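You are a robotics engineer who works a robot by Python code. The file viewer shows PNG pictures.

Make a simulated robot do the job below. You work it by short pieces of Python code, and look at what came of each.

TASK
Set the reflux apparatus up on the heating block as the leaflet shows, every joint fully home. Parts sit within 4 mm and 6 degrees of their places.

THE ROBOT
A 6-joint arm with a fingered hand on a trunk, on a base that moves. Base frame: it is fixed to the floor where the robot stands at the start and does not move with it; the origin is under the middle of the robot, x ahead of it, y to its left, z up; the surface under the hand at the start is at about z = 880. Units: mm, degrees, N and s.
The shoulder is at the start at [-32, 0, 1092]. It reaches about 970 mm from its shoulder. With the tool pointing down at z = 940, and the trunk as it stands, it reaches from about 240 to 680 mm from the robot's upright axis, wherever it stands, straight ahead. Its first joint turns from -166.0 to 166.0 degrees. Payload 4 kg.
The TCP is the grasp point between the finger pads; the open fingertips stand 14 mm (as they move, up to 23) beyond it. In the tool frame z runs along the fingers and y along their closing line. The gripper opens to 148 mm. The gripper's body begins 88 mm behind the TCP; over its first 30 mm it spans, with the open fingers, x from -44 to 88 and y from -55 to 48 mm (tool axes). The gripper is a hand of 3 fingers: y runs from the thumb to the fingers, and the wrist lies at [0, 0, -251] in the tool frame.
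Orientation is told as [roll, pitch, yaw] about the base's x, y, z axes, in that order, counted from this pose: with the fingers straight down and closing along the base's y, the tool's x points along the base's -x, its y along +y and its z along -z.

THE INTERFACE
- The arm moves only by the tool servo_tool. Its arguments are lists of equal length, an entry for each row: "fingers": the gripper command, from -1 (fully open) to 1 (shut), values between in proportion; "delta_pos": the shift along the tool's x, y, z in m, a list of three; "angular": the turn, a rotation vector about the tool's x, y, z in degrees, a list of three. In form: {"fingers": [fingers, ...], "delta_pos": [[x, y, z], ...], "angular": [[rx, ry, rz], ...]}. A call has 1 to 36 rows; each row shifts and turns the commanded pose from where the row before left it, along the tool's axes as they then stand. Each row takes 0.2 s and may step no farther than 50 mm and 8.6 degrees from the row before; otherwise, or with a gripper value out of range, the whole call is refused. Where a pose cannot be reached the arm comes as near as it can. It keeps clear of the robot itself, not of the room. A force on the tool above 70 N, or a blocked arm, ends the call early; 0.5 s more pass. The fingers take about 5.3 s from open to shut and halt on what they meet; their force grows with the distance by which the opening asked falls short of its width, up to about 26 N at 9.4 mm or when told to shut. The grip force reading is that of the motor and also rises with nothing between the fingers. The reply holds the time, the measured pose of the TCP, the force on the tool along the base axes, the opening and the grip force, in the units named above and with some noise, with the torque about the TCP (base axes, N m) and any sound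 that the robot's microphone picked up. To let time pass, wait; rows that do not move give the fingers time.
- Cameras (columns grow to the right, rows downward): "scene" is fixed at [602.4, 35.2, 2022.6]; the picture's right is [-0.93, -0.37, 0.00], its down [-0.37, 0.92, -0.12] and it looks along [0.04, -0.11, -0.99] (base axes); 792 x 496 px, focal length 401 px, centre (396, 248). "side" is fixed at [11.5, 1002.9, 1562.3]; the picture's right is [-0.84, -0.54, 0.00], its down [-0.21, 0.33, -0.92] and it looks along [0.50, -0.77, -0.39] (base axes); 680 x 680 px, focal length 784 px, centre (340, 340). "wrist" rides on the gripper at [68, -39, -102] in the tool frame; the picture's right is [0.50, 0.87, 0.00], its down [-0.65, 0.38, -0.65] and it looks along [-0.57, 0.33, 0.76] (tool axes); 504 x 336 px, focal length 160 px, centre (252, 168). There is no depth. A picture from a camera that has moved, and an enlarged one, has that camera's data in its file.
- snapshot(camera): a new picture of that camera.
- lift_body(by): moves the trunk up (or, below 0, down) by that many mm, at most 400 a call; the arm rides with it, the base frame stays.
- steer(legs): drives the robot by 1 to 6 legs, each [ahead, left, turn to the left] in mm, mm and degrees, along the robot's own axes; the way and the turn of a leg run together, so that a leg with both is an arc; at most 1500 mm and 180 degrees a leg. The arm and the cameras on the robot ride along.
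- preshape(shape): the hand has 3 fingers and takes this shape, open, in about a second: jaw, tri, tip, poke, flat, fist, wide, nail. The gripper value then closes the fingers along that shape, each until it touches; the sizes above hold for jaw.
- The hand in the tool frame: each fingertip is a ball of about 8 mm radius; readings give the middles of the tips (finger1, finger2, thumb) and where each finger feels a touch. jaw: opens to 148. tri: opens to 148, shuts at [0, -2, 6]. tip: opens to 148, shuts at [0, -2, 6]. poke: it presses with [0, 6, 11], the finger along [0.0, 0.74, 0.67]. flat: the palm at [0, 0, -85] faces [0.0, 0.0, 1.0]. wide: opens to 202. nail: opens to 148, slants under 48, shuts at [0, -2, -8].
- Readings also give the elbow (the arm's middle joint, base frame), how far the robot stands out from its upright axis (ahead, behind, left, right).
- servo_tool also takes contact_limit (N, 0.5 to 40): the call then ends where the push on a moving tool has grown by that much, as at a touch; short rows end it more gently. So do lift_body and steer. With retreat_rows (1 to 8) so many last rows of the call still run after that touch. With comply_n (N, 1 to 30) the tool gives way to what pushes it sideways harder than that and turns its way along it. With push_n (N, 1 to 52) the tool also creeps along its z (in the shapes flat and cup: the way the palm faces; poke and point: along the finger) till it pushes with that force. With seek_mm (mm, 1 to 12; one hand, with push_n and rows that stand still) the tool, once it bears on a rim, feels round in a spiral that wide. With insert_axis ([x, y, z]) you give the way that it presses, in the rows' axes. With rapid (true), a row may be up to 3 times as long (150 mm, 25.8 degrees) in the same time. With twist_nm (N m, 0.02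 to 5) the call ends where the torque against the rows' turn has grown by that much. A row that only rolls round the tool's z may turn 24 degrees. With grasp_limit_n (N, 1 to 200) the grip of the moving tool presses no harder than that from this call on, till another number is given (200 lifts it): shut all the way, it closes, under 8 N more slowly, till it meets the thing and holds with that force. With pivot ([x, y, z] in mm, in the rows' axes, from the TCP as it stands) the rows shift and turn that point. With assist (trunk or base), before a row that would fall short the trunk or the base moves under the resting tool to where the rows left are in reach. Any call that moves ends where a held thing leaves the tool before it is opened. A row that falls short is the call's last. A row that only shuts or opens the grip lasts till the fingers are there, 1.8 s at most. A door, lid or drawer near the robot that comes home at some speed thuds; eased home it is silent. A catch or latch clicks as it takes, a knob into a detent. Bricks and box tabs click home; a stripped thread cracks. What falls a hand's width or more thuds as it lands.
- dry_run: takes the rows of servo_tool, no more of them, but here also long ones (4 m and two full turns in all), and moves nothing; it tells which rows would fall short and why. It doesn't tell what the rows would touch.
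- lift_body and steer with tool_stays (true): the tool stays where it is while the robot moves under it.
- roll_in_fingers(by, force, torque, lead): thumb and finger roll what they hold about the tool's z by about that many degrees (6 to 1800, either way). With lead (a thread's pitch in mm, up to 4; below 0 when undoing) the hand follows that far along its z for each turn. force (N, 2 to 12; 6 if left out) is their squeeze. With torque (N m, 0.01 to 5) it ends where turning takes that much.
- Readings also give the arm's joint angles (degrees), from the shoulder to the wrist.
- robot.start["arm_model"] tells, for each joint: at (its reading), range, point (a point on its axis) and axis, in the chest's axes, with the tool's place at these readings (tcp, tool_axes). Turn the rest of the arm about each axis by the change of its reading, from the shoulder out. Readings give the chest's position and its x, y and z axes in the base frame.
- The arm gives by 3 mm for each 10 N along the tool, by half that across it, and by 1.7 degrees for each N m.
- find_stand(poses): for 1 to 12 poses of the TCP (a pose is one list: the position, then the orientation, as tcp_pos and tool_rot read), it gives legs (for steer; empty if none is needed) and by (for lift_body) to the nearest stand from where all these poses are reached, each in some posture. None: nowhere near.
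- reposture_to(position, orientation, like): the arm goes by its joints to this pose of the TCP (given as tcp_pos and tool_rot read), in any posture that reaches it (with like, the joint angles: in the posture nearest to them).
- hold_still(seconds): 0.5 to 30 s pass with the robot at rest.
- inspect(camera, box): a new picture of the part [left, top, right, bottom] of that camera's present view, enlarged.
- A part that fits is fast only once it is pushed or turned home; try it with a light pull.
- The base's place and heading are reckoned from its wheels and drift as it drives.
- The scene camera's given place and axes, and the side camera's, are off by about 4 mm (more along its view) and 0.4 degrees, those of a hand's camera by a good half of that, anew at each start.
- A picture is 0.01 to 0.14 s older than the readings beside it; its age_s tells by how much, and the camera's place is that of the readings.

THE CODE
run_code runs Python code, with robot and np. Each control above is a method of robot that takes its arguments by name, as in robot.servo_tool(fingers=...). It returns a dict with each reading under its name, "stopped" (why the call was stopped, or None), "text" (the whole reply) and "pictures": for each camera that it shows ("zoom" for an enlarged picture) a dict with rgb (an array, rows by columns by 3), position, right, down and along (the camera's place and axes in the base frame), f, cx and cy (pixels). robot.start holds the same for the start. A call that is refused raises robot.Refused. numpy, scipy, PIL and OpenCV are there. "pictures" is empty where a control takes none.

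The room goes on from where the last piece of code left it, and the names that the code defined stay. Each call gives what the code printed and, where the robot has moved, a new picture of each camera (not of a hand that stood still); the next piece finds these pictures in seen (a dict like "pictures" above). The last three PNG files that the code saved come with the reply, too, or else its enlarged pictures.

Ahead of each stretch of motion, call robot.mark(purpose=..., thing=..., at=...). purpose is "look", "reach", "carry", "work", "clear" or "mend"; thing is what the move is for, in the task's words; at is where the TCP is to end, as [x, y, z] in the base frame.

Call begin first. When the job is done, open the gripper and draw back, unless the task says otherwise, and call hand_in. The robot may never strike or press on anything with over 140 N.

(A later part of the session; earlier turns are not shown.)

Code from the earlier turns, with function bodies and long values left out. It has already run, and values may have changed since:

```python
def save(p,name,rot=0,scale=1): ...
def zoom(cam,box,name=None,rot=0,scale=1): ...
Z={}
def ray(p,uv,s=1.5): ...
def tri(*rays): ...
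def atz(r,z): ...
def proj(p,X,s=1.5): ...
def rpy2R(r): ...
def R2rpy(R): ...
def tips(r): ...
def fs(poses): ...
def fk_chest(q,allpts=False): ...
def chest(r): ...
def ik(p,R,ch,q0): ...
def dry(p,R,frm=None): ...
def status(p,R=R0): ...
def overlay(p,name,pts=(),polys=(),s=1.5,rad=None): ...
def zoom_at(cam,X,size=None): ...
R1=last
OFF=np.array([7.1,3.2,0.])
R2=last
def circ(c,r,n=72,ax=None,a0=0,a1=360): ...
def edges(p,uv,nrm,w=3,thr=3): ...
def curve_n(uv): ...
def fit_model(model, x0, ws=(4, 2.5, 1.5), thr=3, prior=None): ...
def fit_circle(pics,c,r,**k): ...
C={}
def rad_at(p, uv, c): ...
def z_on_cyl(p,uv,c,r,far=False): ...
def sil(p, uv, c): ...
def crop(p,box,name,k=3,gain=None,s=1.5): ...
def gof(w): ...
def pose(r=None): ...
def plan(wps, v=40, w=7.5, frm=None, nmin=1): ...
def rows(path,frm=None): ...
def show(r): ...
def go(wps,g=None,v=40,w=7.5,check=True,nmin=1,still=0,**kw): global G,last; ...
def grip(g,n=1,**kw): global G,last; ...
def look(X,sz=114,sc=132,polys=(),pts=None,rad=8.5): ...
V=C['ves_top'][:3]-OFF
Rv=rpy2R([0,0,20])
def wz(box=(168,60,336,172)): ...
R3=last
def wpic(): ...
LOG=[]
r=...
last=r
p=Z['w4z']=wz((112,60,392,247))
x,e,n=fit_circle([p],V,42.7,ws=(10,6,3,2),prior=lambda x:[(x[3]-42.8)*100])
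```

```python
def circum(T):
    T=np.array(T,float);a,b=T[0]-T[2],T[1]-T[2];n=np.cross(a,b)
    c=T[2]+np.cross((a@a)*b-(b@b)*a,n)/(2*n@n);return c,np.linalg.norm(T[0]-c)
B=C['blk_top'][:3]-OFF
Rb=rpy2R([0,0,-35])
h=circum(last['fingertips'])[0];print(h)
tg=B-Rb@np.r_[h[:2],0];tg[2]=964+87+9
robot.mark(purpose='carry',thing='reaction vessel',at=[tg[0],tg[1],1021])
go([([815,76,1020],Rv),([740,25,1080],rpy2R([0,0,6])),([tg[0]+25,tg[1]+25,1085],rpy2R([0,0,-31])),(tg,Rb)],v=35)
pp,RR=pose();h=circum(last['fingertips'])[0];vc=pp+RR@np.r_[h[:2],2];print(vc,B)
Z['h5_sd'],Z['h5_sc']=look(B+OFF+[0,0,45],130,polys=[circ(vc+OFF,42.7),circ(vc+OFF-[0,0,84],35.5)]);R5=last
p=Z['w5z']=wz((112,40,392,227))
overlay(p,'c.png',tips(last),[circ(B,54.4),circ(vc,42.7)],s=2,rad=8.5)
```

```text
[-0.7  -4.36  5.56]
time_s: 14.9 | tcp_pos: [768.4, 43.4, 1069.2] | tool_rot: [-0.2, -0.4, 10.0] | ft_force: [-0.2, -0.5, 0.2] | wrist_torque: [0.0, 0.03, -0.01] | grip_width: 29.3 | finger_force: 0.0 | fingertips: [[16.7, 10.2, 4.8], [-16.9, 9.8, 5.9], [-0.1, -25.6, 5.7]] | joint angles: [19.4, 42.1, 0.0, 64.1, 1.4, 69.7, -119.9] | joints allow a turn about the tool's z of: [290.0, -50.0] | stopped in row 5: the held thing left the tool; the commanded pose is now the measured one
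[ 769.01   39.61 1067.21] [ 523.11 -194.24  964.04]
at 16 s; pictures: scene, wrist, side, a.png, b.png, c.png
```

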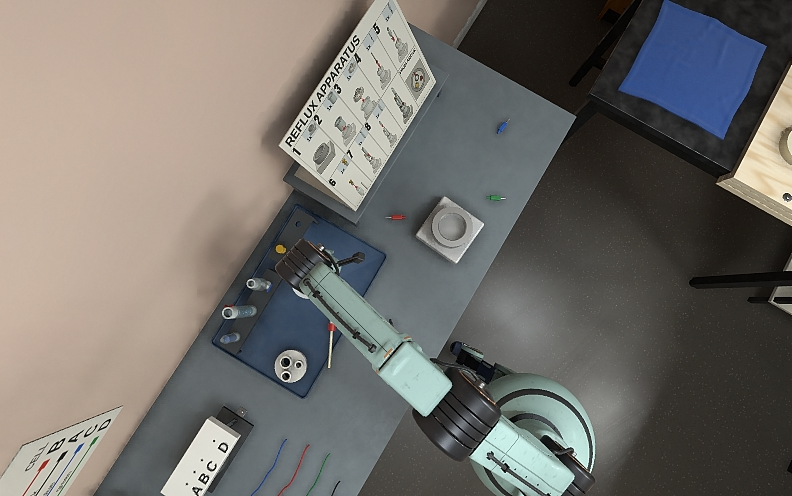

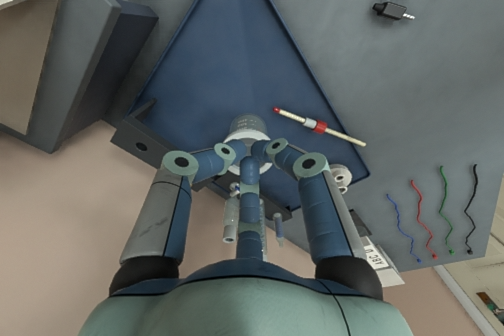

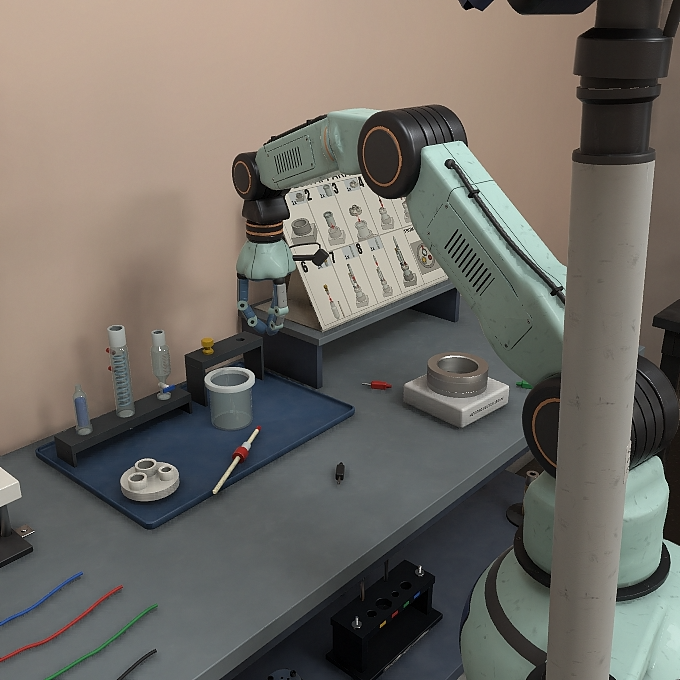

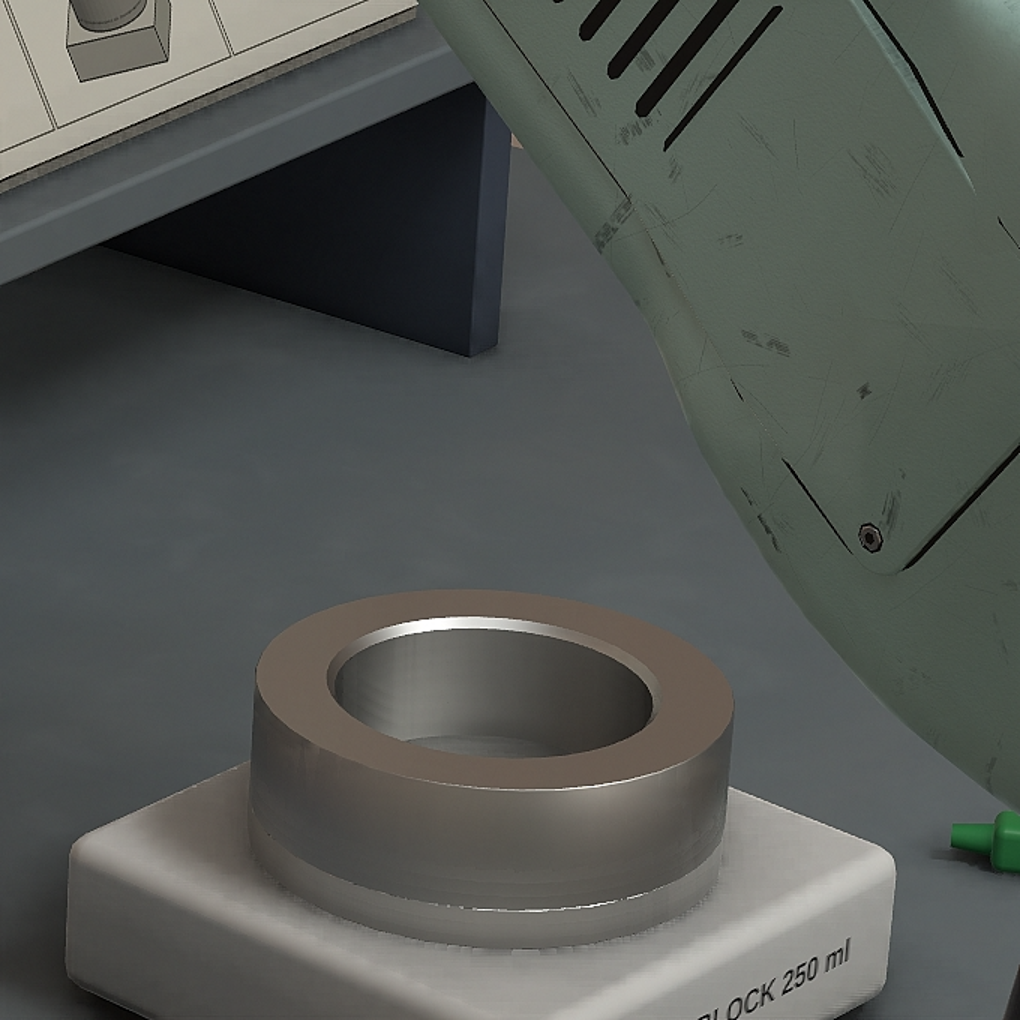

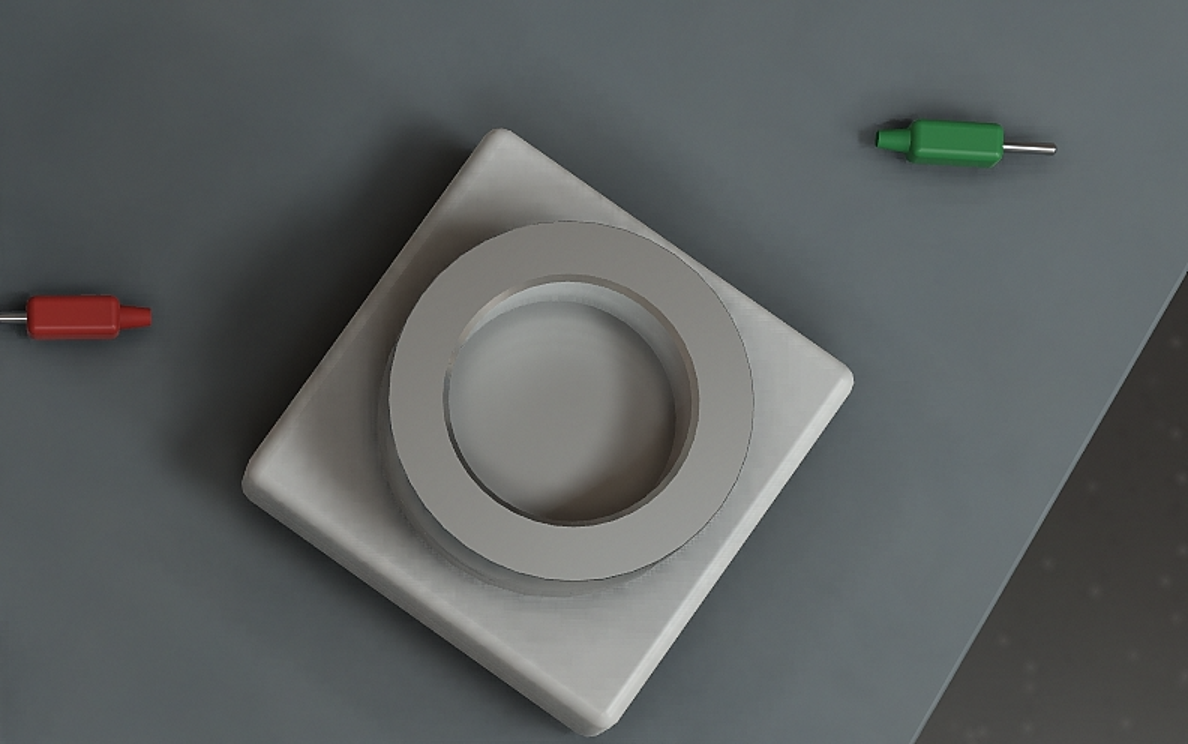

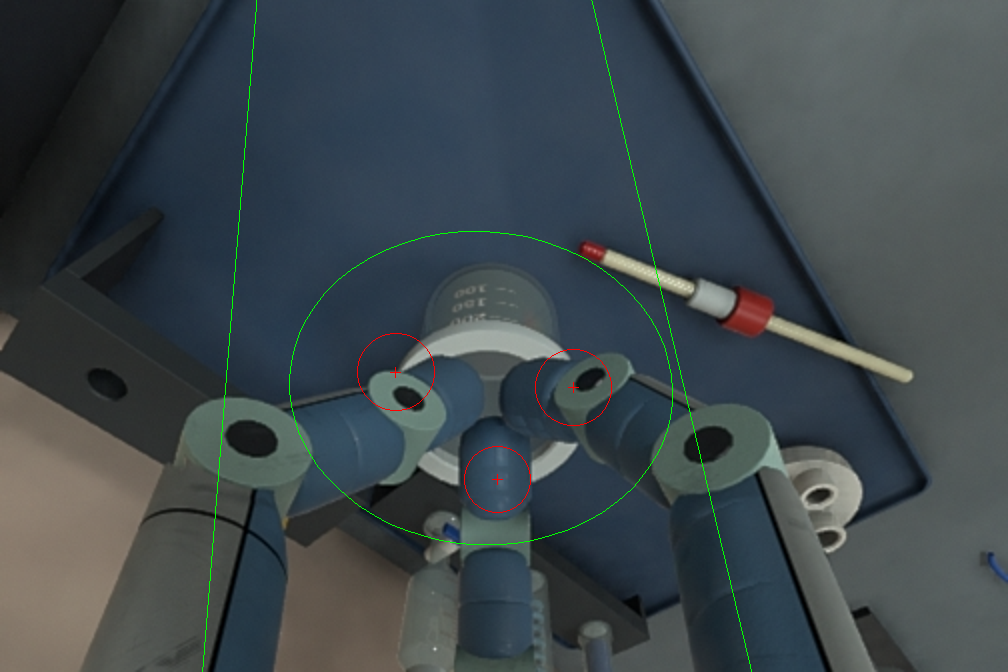

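```python
a=zoom_at('side',V+OFF+[0,0,0],130);b=zoom_at('scene',V+OFF)
best=None
for dx in (-4,0,4,8):
  for dy in (0,4,8,12):
    x,e,n=fit_model(lambda x:[(a,circ([x[0],x[1],972.8],42.7))],[V[0]+OFF[0]+dx,V[1]+OFF[1]+dy],ws=(8,4,2,1.5))
    if best is None or n-20*e>best[2]-20*best[1]: best=(x,e,n)
print(best);V2=np.r_[best[0],972.8]
overlay(a,'a.png',[],[circ(V2,42.7),circ(V2-[0,0,84],35.5)]);overlay(b,'b.png',[],[circ(V2,42.7)])
last=robot.hold_still(seconds=.5);show(last)
c=zoom_at('side',pose()[0]+OFF+[0,0,40],114);overlay(c,'c.png',tips(last)+OFF,rad=8.5);Z['h6_sd']=c;R6=last
```

```text
(array([829.17,  88.86]), 0.24535362271559452, 72)
time_s: 16.2 | tcp_pos: [767.9, 43.4, 1069.0] | tool_rot: [-0.3, -0.2, 9.9] | ft_force: [0.1, 0.5, -1.2] | mean force: [0.12, 0.42, -0.2] | wrist_torque: [-0.03, -0.01, 0.01] | grip_width: 0.1 | finger_force: 2.8 | fingertips: [[6.3, 3.5, 7.0], [-6.1, 3.0, 6.5], [-0.1, -7.7, 5.9]] | joint angles: [19.3, 42.1, 0.0, 64.1, 1.4, 69.8, -119.9]
at 16 s; pictures: scene, wrist, side, a.png, b.png, c.png
```

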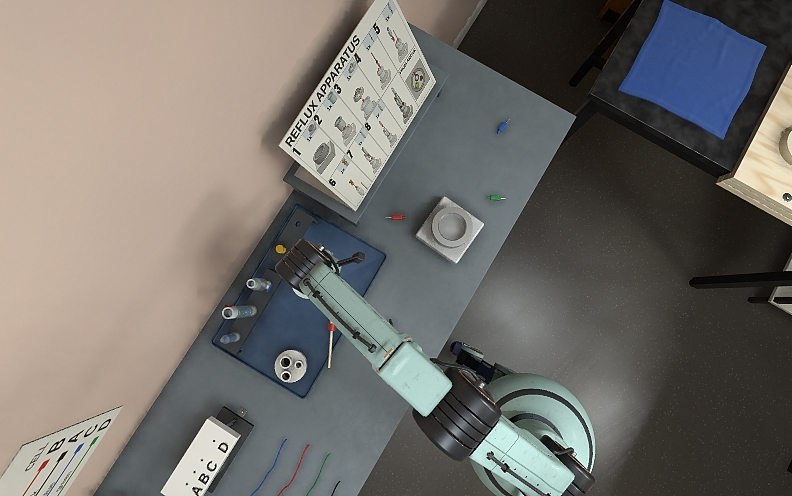

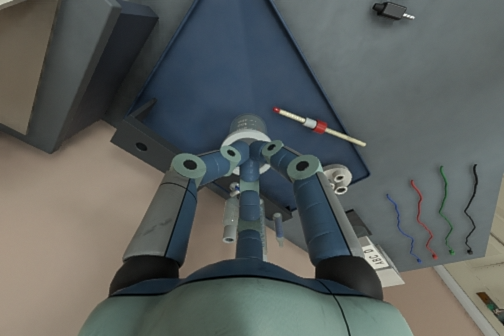

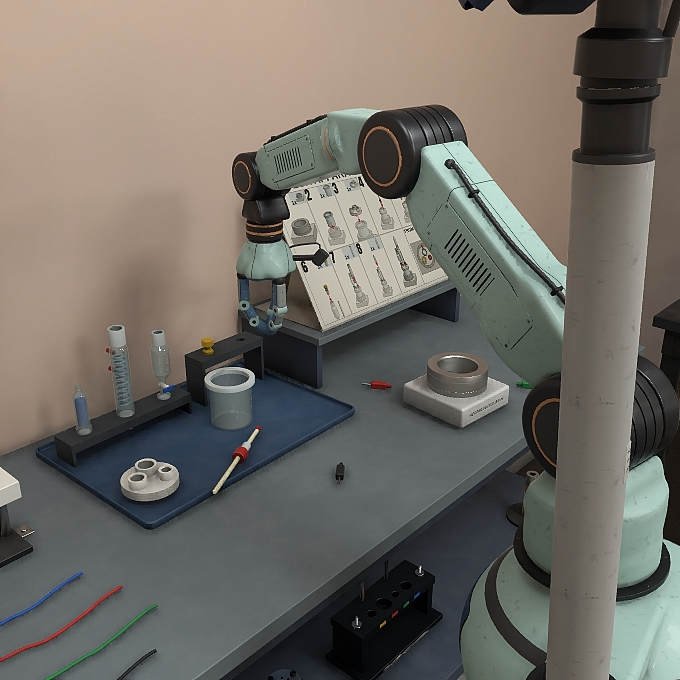

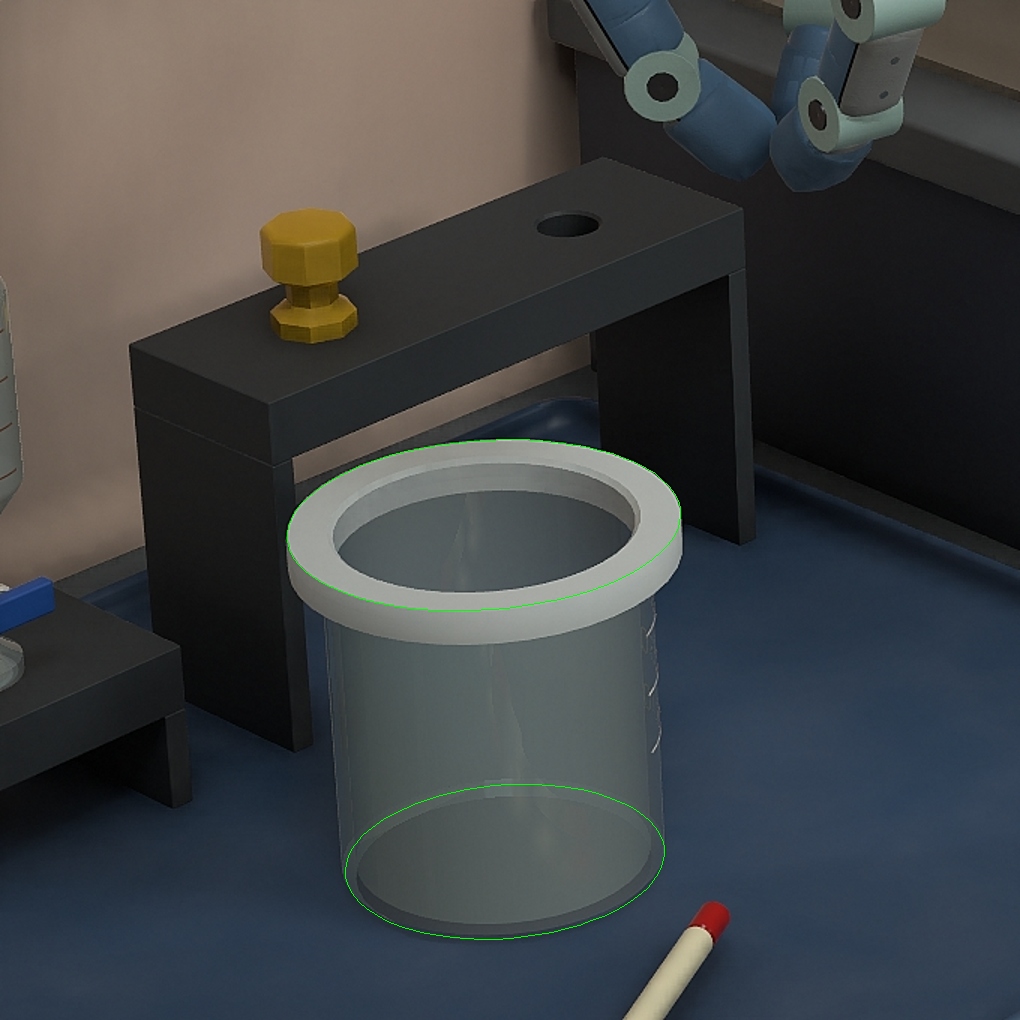

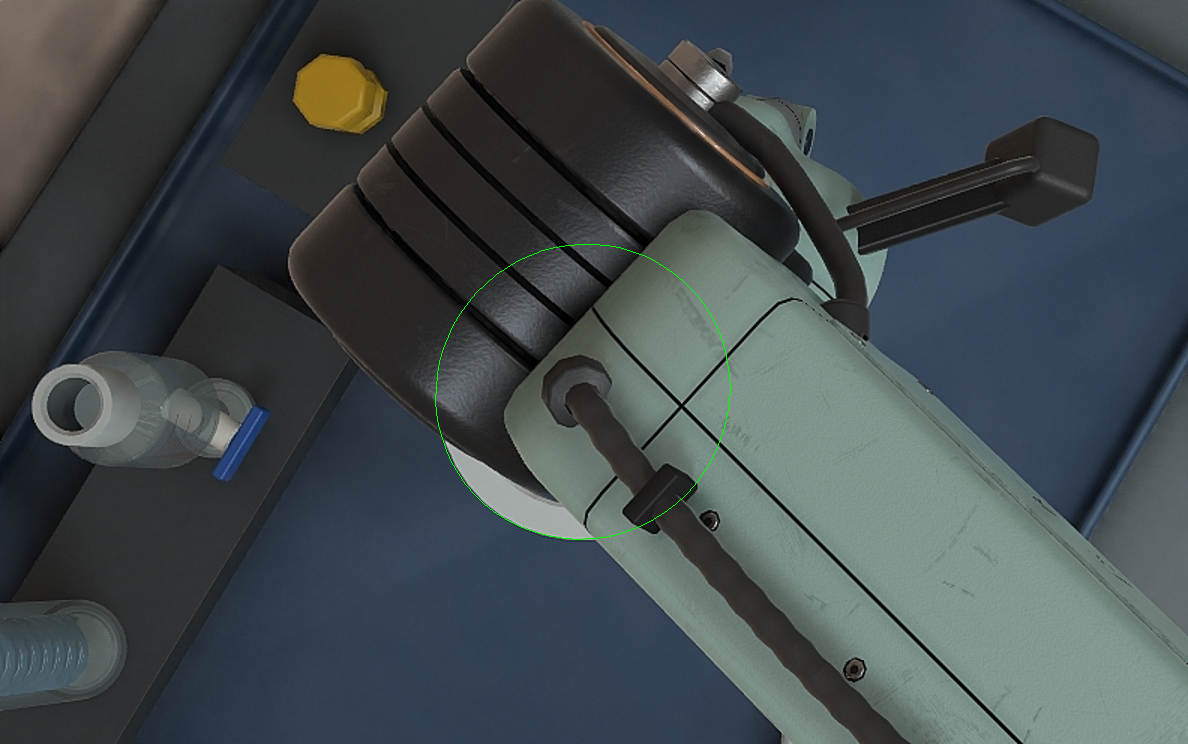

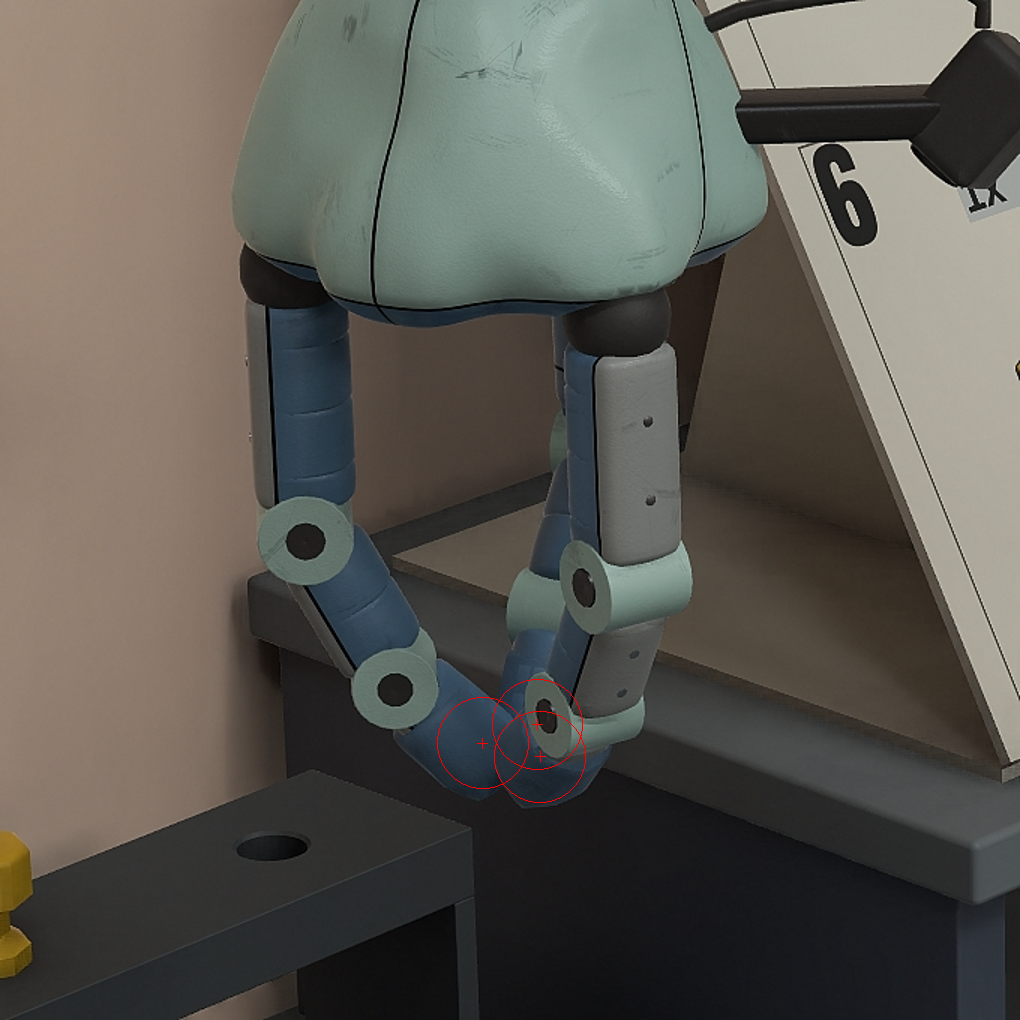

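```python
V=V2-OFF
tg=V-Rv@np.array([0,-2.5,0]);tg[2]=957
robot.mark(purpose='mend',thing='reaction vessel',at=tg.tolist())
go([([tg[0]-6,tg[1]-5,1030],rpy2R([0,0,19])),([tg[0],tg[1],996],Rv)],g=gof(108),v=10)
if last['grip_width']<100: grip(gof(108))
go([(tg,Rv)],v=15)
grip(1,2,grasp_limit_n=14)
a,b=look(V+OFF+[0,0,0],130)
```

```text
time_s: 19.3 | tcp_pos: [821.2, 88.5, 998.3] | tool_rot: [0.0, -0.1, 19.8] | ft_force: [0.5, -0.5, -0.8] | wrist_torque: [0.0, -0.01, -0.01] | grip_width: 104.4 | finger_force: 0.0 | fingertips: [[52.9, 31.4, 6.1], [-53.8, 30.5, 5.8], [0.2, -61.4, 5.0]] | joint angles: [14.0, 53.9, 0.0, 53.3, 1.1, 69.0, -124.3] | joints allow a turn about the tool's z of: [290.0, -40.0]
time_s: 20.6 | tcp_pos: [820.2, 88.0, 957.3] | tool_rot: [0.1, -0.1, 20.4] | ft_force: [0.0, -0.3, 1.0] | wrist_torque: [-0.02, -0.03, 0.02] | grip_width: 104.4 | finger_force: 0.0 | fingertips: [[52.9, 31.4, 6.1], [-53.8, 30.5, 5.8], [0.2, -61.4, 5.0]] | joint angles: [14.0, 56.4, 0.0, 55.2, 1.1, 64.5, -124.9] | joints allow a turn about the tool's z of: [290.0, -40.0]
time_s: 23.0 | tcp_pos: [820.1, 88.1, 957.2] | tool_rot: [0.2, -0.1, 20.4] | ft_force: [-1.2, 0.6, -0.3] | mean force: [0.05, 0.01, 0.18] | wrist_torque: [0.08, 0.03, -0.04] | grip_width: 70.7 | finger_force: 13.7 | fingertips: [[32.2, 18.8, 5.6], [-34.6, 20.2, 5.0], [-0.3, -47.7, 4.7]] | touch: [[28.2, 17.3, 5.2], [-29.2, 16.5, 5.3], [-1.3, -46.1, -9.6]] | joint angles: [14.0, 56.5, 0.0, 55.1, 1.2, 64.6, -125.0] | joints allow a turn about the tool's z of: [290.0, -40.0]
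at 23 s; pictures: scene, wrist, side, a.png, b.png
```

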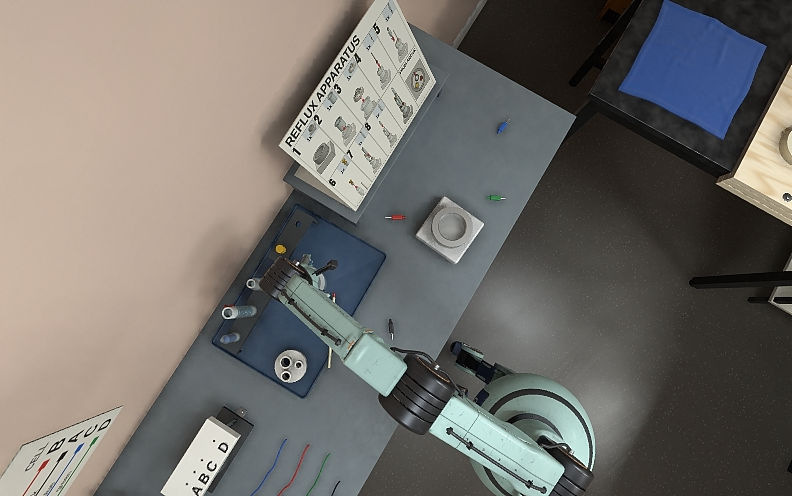

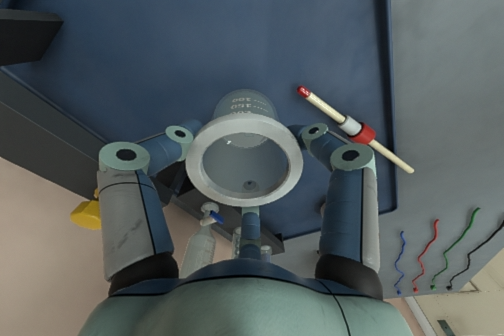

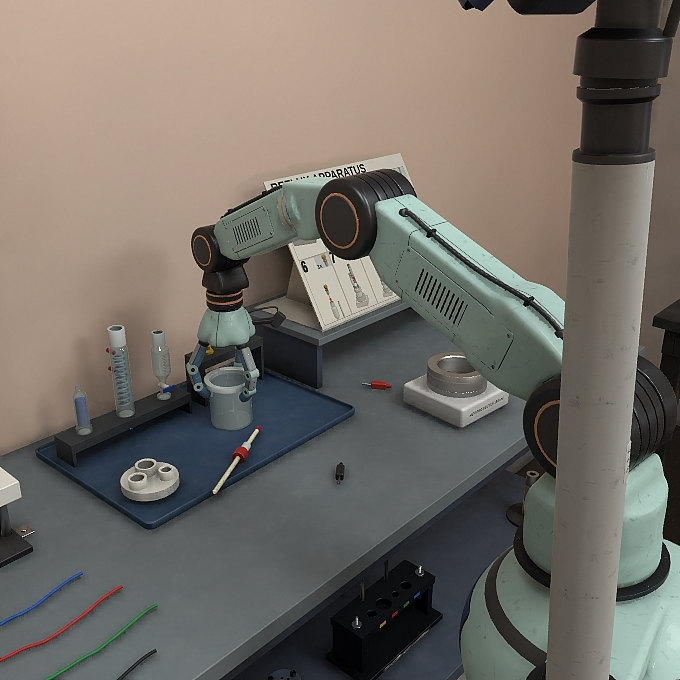

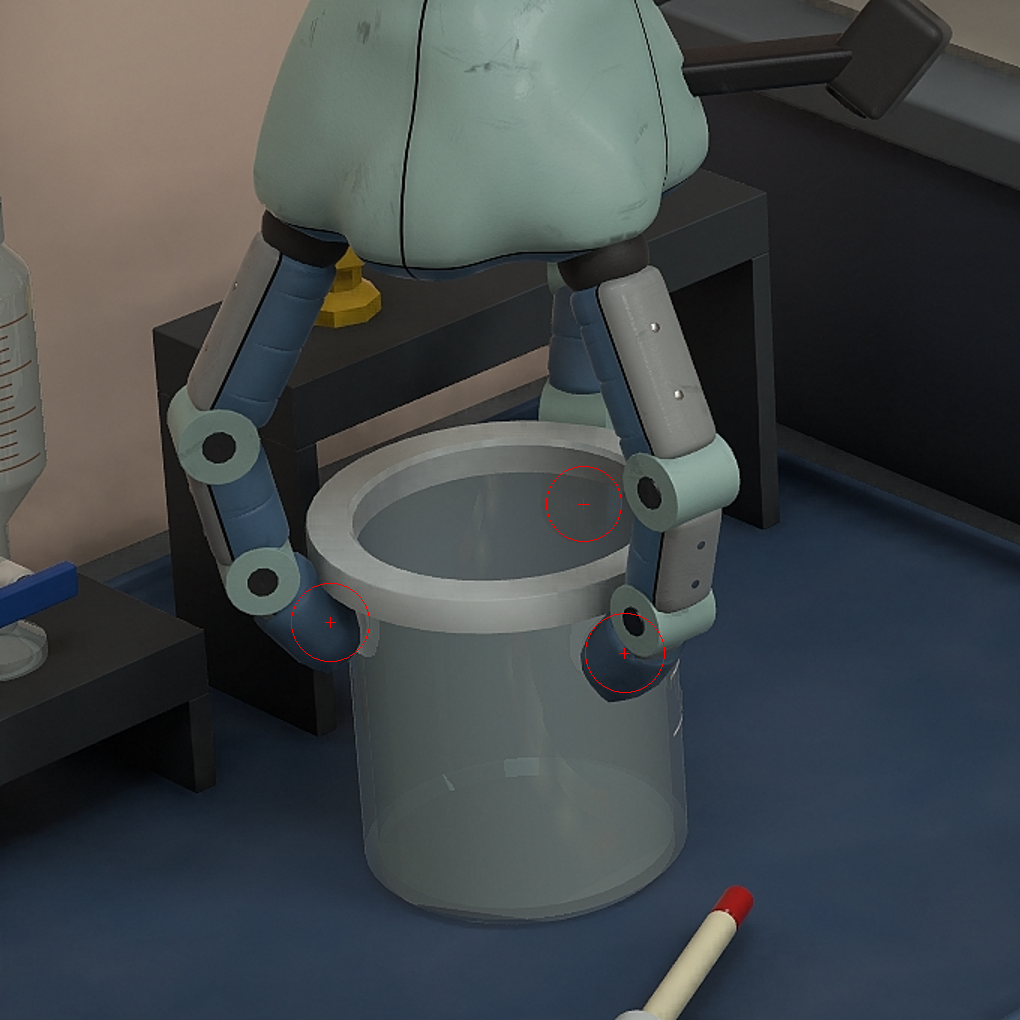

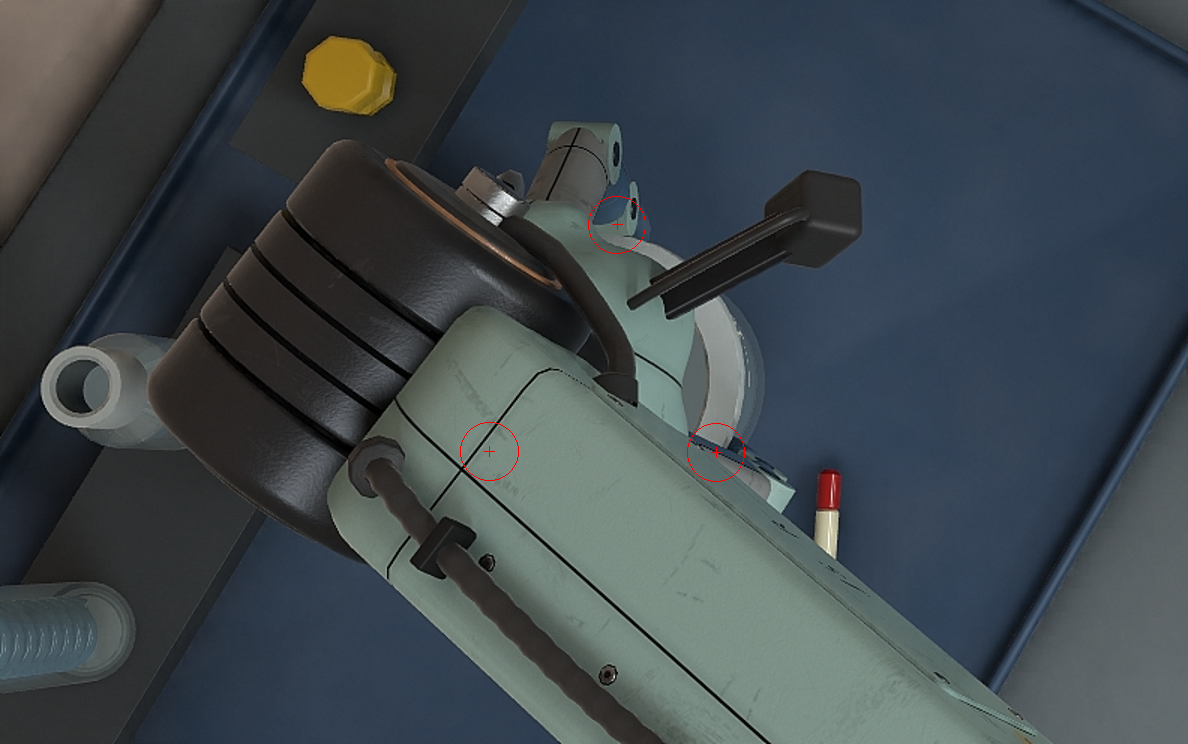

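```python
robot.mark(purpose='carry',thing='reaction vessel',at=[B[0],B[1],1003])
pp,RR=pose()
go([(pp+[0,0,25],Rv)],v=8)
def axis_of(a,b): 
    v=np.array([np.tan(np.radians(a)),np.tan(np.radians(b)),1.]);return v/np.linalg.norm(v)
def wcam(p):
    q=dict(p);q['position']=p['position']+OFF;return q
if last['grip_width']>60 and not last['stopped']:
    h=circum(last['fingertips'])[0]
    tg=B-Rb@np.r_[h[:2],0];tg[2]=964+69+12
    go([([805,78,1030],rpy2R([0,0,18])),([730,20,1065],rpy2R([0,0,5])),([tg[0]+25,tg[1]+25,1068],rpy2R([0,0,-31])),(tg,Rb)],v=28)
pp,RR=pose();h=circum(last['fingertips'])[0];vc=pp+RR@np.r_[h[:2],-15.5];print(vc,B)
Z['h5_sd'],Z['h5_sc']=look(vc+OFF+[0,0,-55],130,polys=[circ(vc+OFF,42.7),circ(vc+OFF-[0,0,84],35.5)]);R5=last
p=Z['w5z']=wz((112,40,392,227))
overlay(p,'c.png',tips(last),[circ(B,54.4),circ(vc,42.7)],s=2,rad=8.5)
```

```text
time_s: 24.3 | tcp_pos: [822.1, 87.6, 981.9] | tool_rot: [0.0, -0.1, 19.8] | ft_force: [1.1, -0.1, -1.6] | wrist_torque: [0.02, -0.03, 0.01] | grip_width: 71.1 | finger_force: 13.5 | fingertips: [[31.4, 20.5, 4.6], [-33.0, 21.1, 4.8], [0.2, -46.7, 4.9]] | touch: [[28.3, 17.5, 4.7], [-29.8, 18.0, 4.7], [-0.9, -45.7, -8.4]] | joint angles: [14.0, 55.0, 0.0, 53.9, 1.1, 67.3, -124.3] | joints allow a turn about the tool's z of: [290.0, -40.0]
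time_s: 28.4 | tcp_pos: [526.1, -189.1, 1044.0] | tool_rot: [0.1, 0.0, -34.9] | ft_force: [-0.2, 0.0, -1.6] | wrist_torque: [0.04, -0.03, 0.02] | grip_width: 69.8 | finger_force: 13.7 | fingertips: [[31.8, 21.0, 5.3], [-34.2, 22.2, 6.4], [-0.4, -46.8, 5.2]] | touch: [[27.4, 17.9, 5.8], [-30.2, 19.3, 5.6], [-1.0, -44.9, -9.6]] | joint angles: [51.5, 34.3, 0.0, 85.4, 3.7, 58.0, -108.7] | joints allow a turn about the tool's z of: [280.0, -60.0]
[ 524.81 -193.89 1059.49] [ 523.11 -194.24  964.04]
at 28 s; pictures: scene, wrist, side, a.png, b.png, c.png
```

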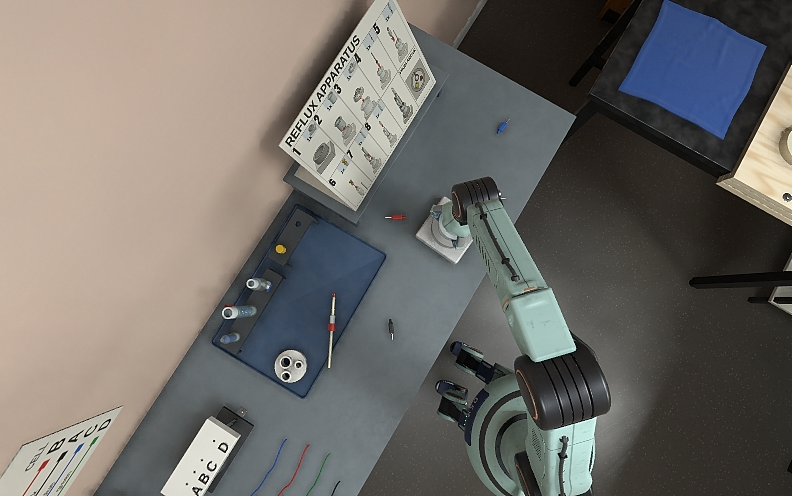

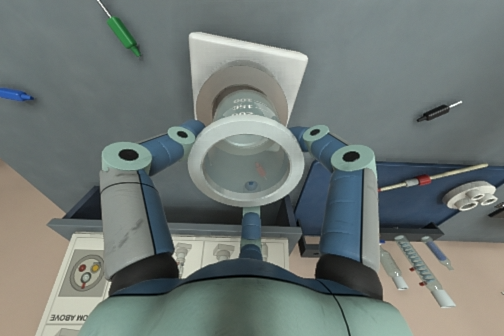

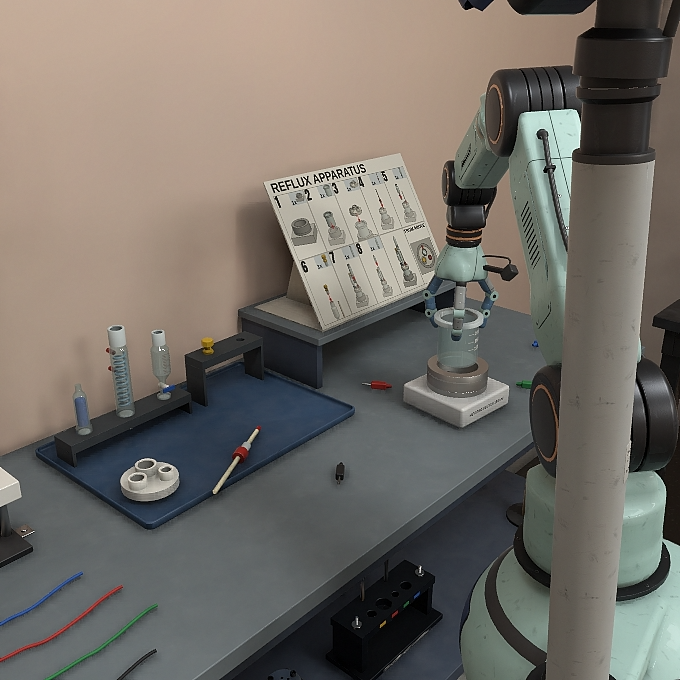

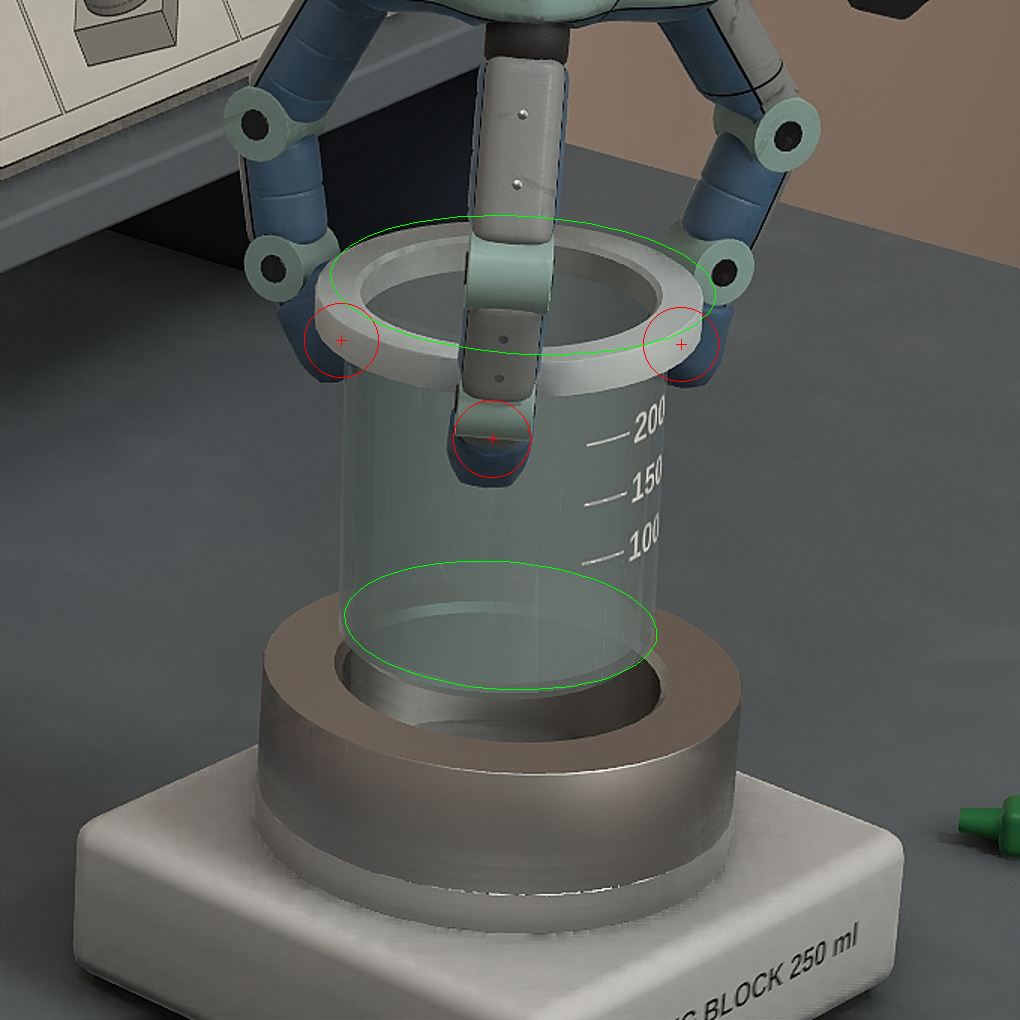

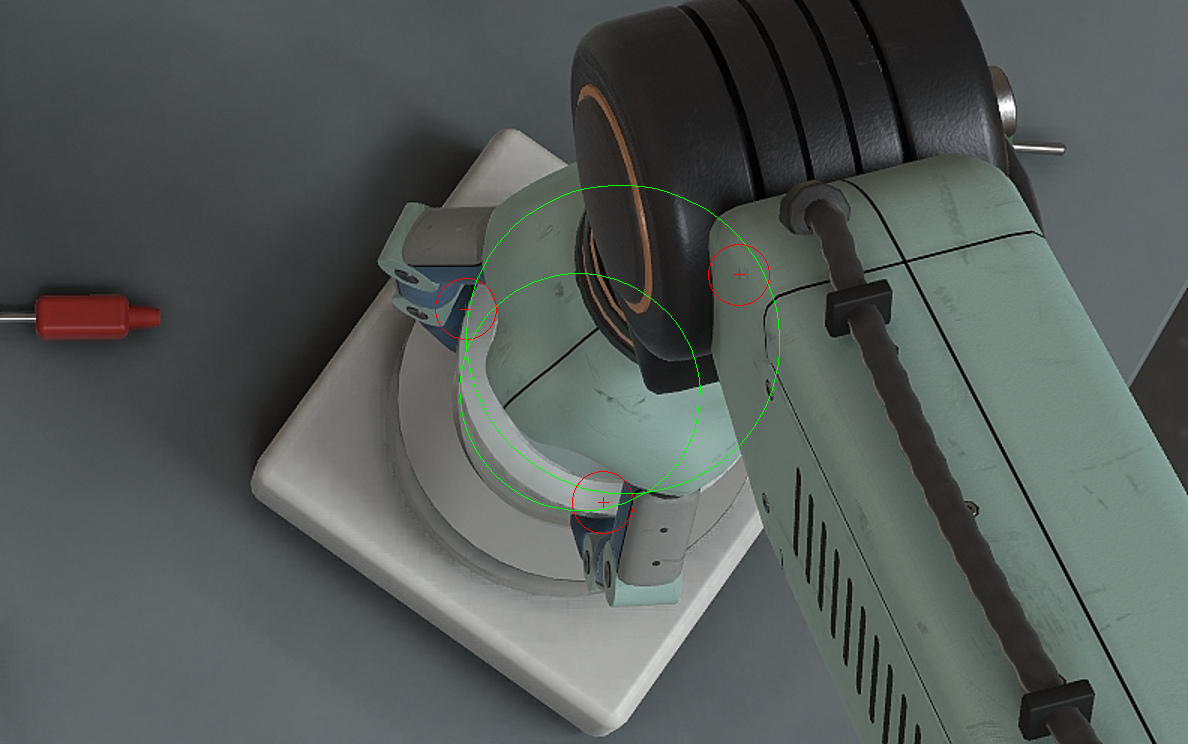

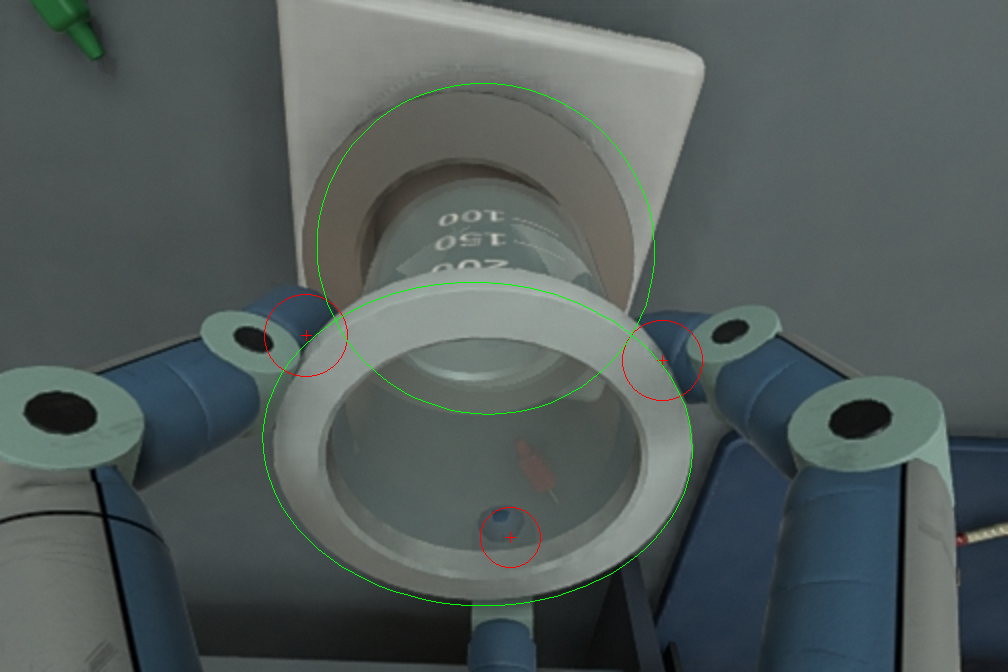

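```python
Z['w5']=wpic()
Z['w5a']=wz((336,150,504,320));save(Z['w5a'],'a.png',scale=2)
Z['w5b']=wz((0,0,168,112));save(Z['w5b'],'b.png',scale=2)
Z['w5c']=wz((336,60,504,172));save(Z['w5c'],'c.png',scale=2)
```

```text
at 28 s; pictures: a.png, b.png, c.png
```

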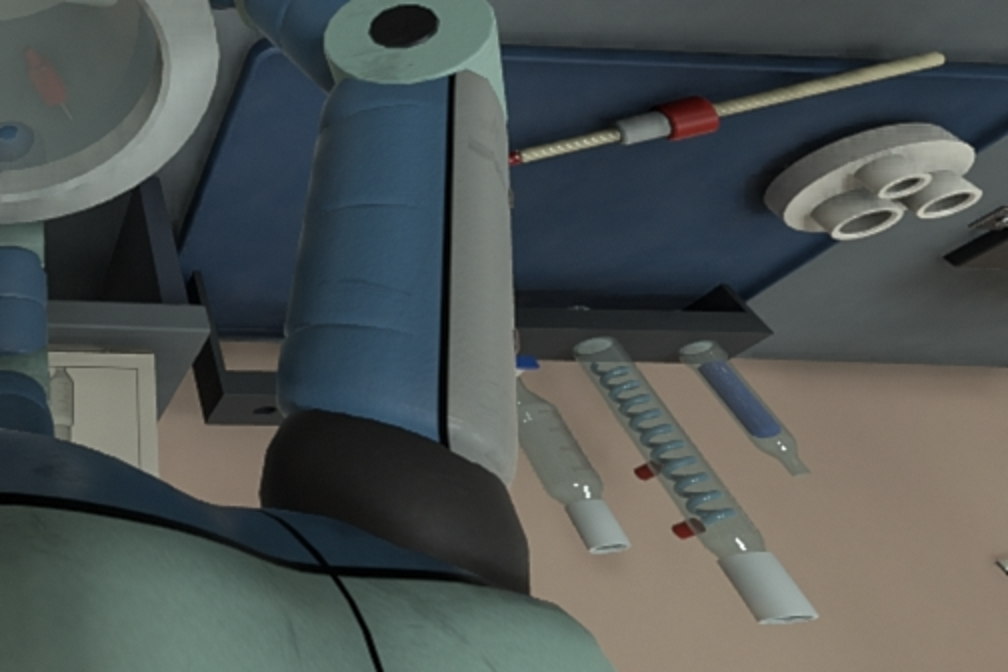

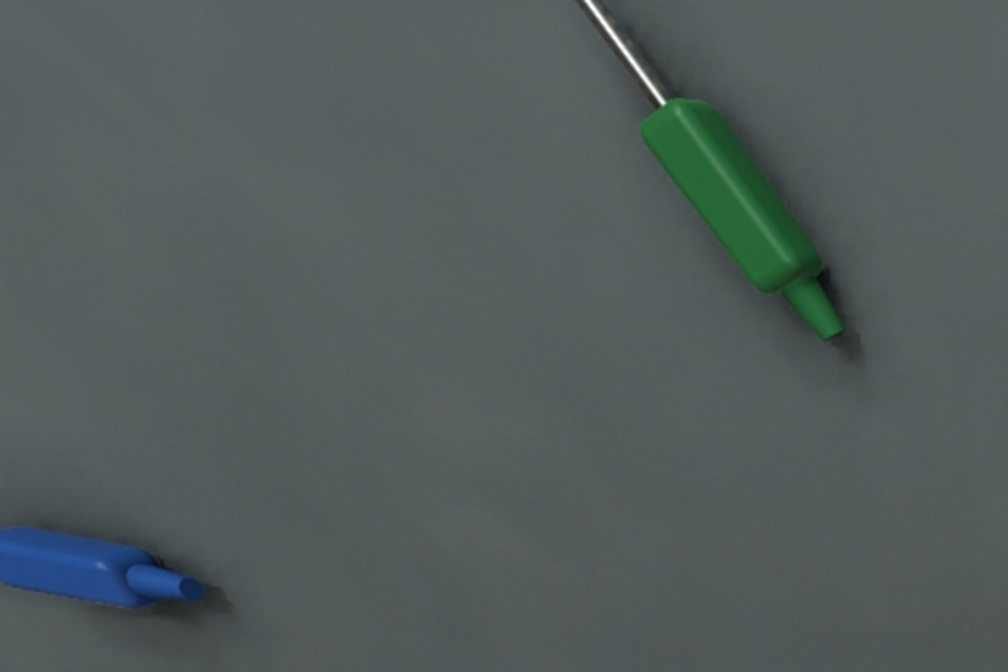

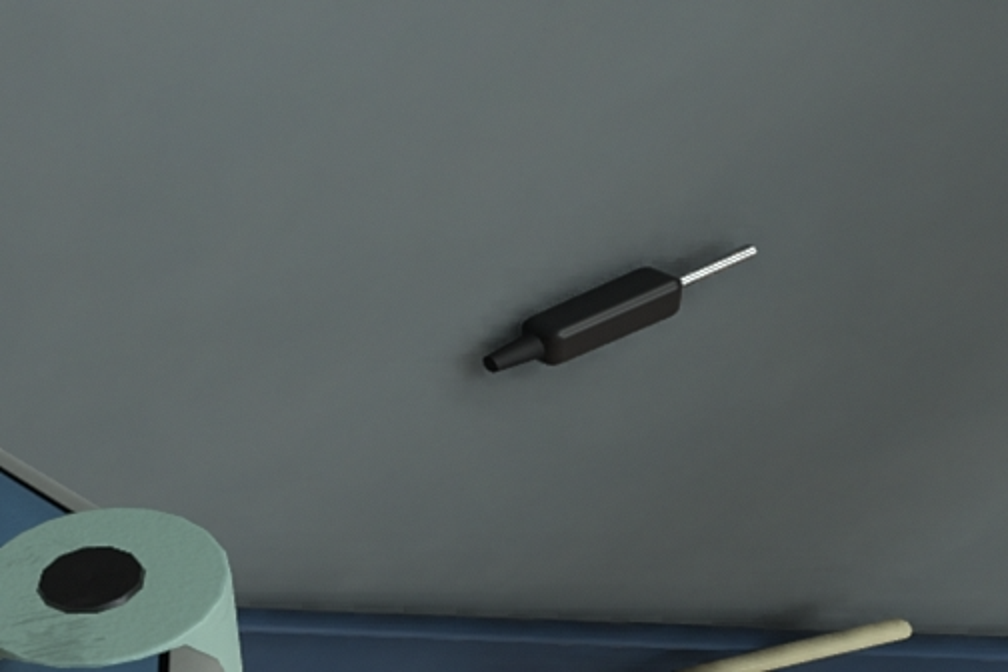

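```python
save(Z['w2'],'a.png',scale=2.5);save(Z['w3'],'b.png',scale=2.5)
```

```text
at 28 s; pictures: a.png, b.png
```

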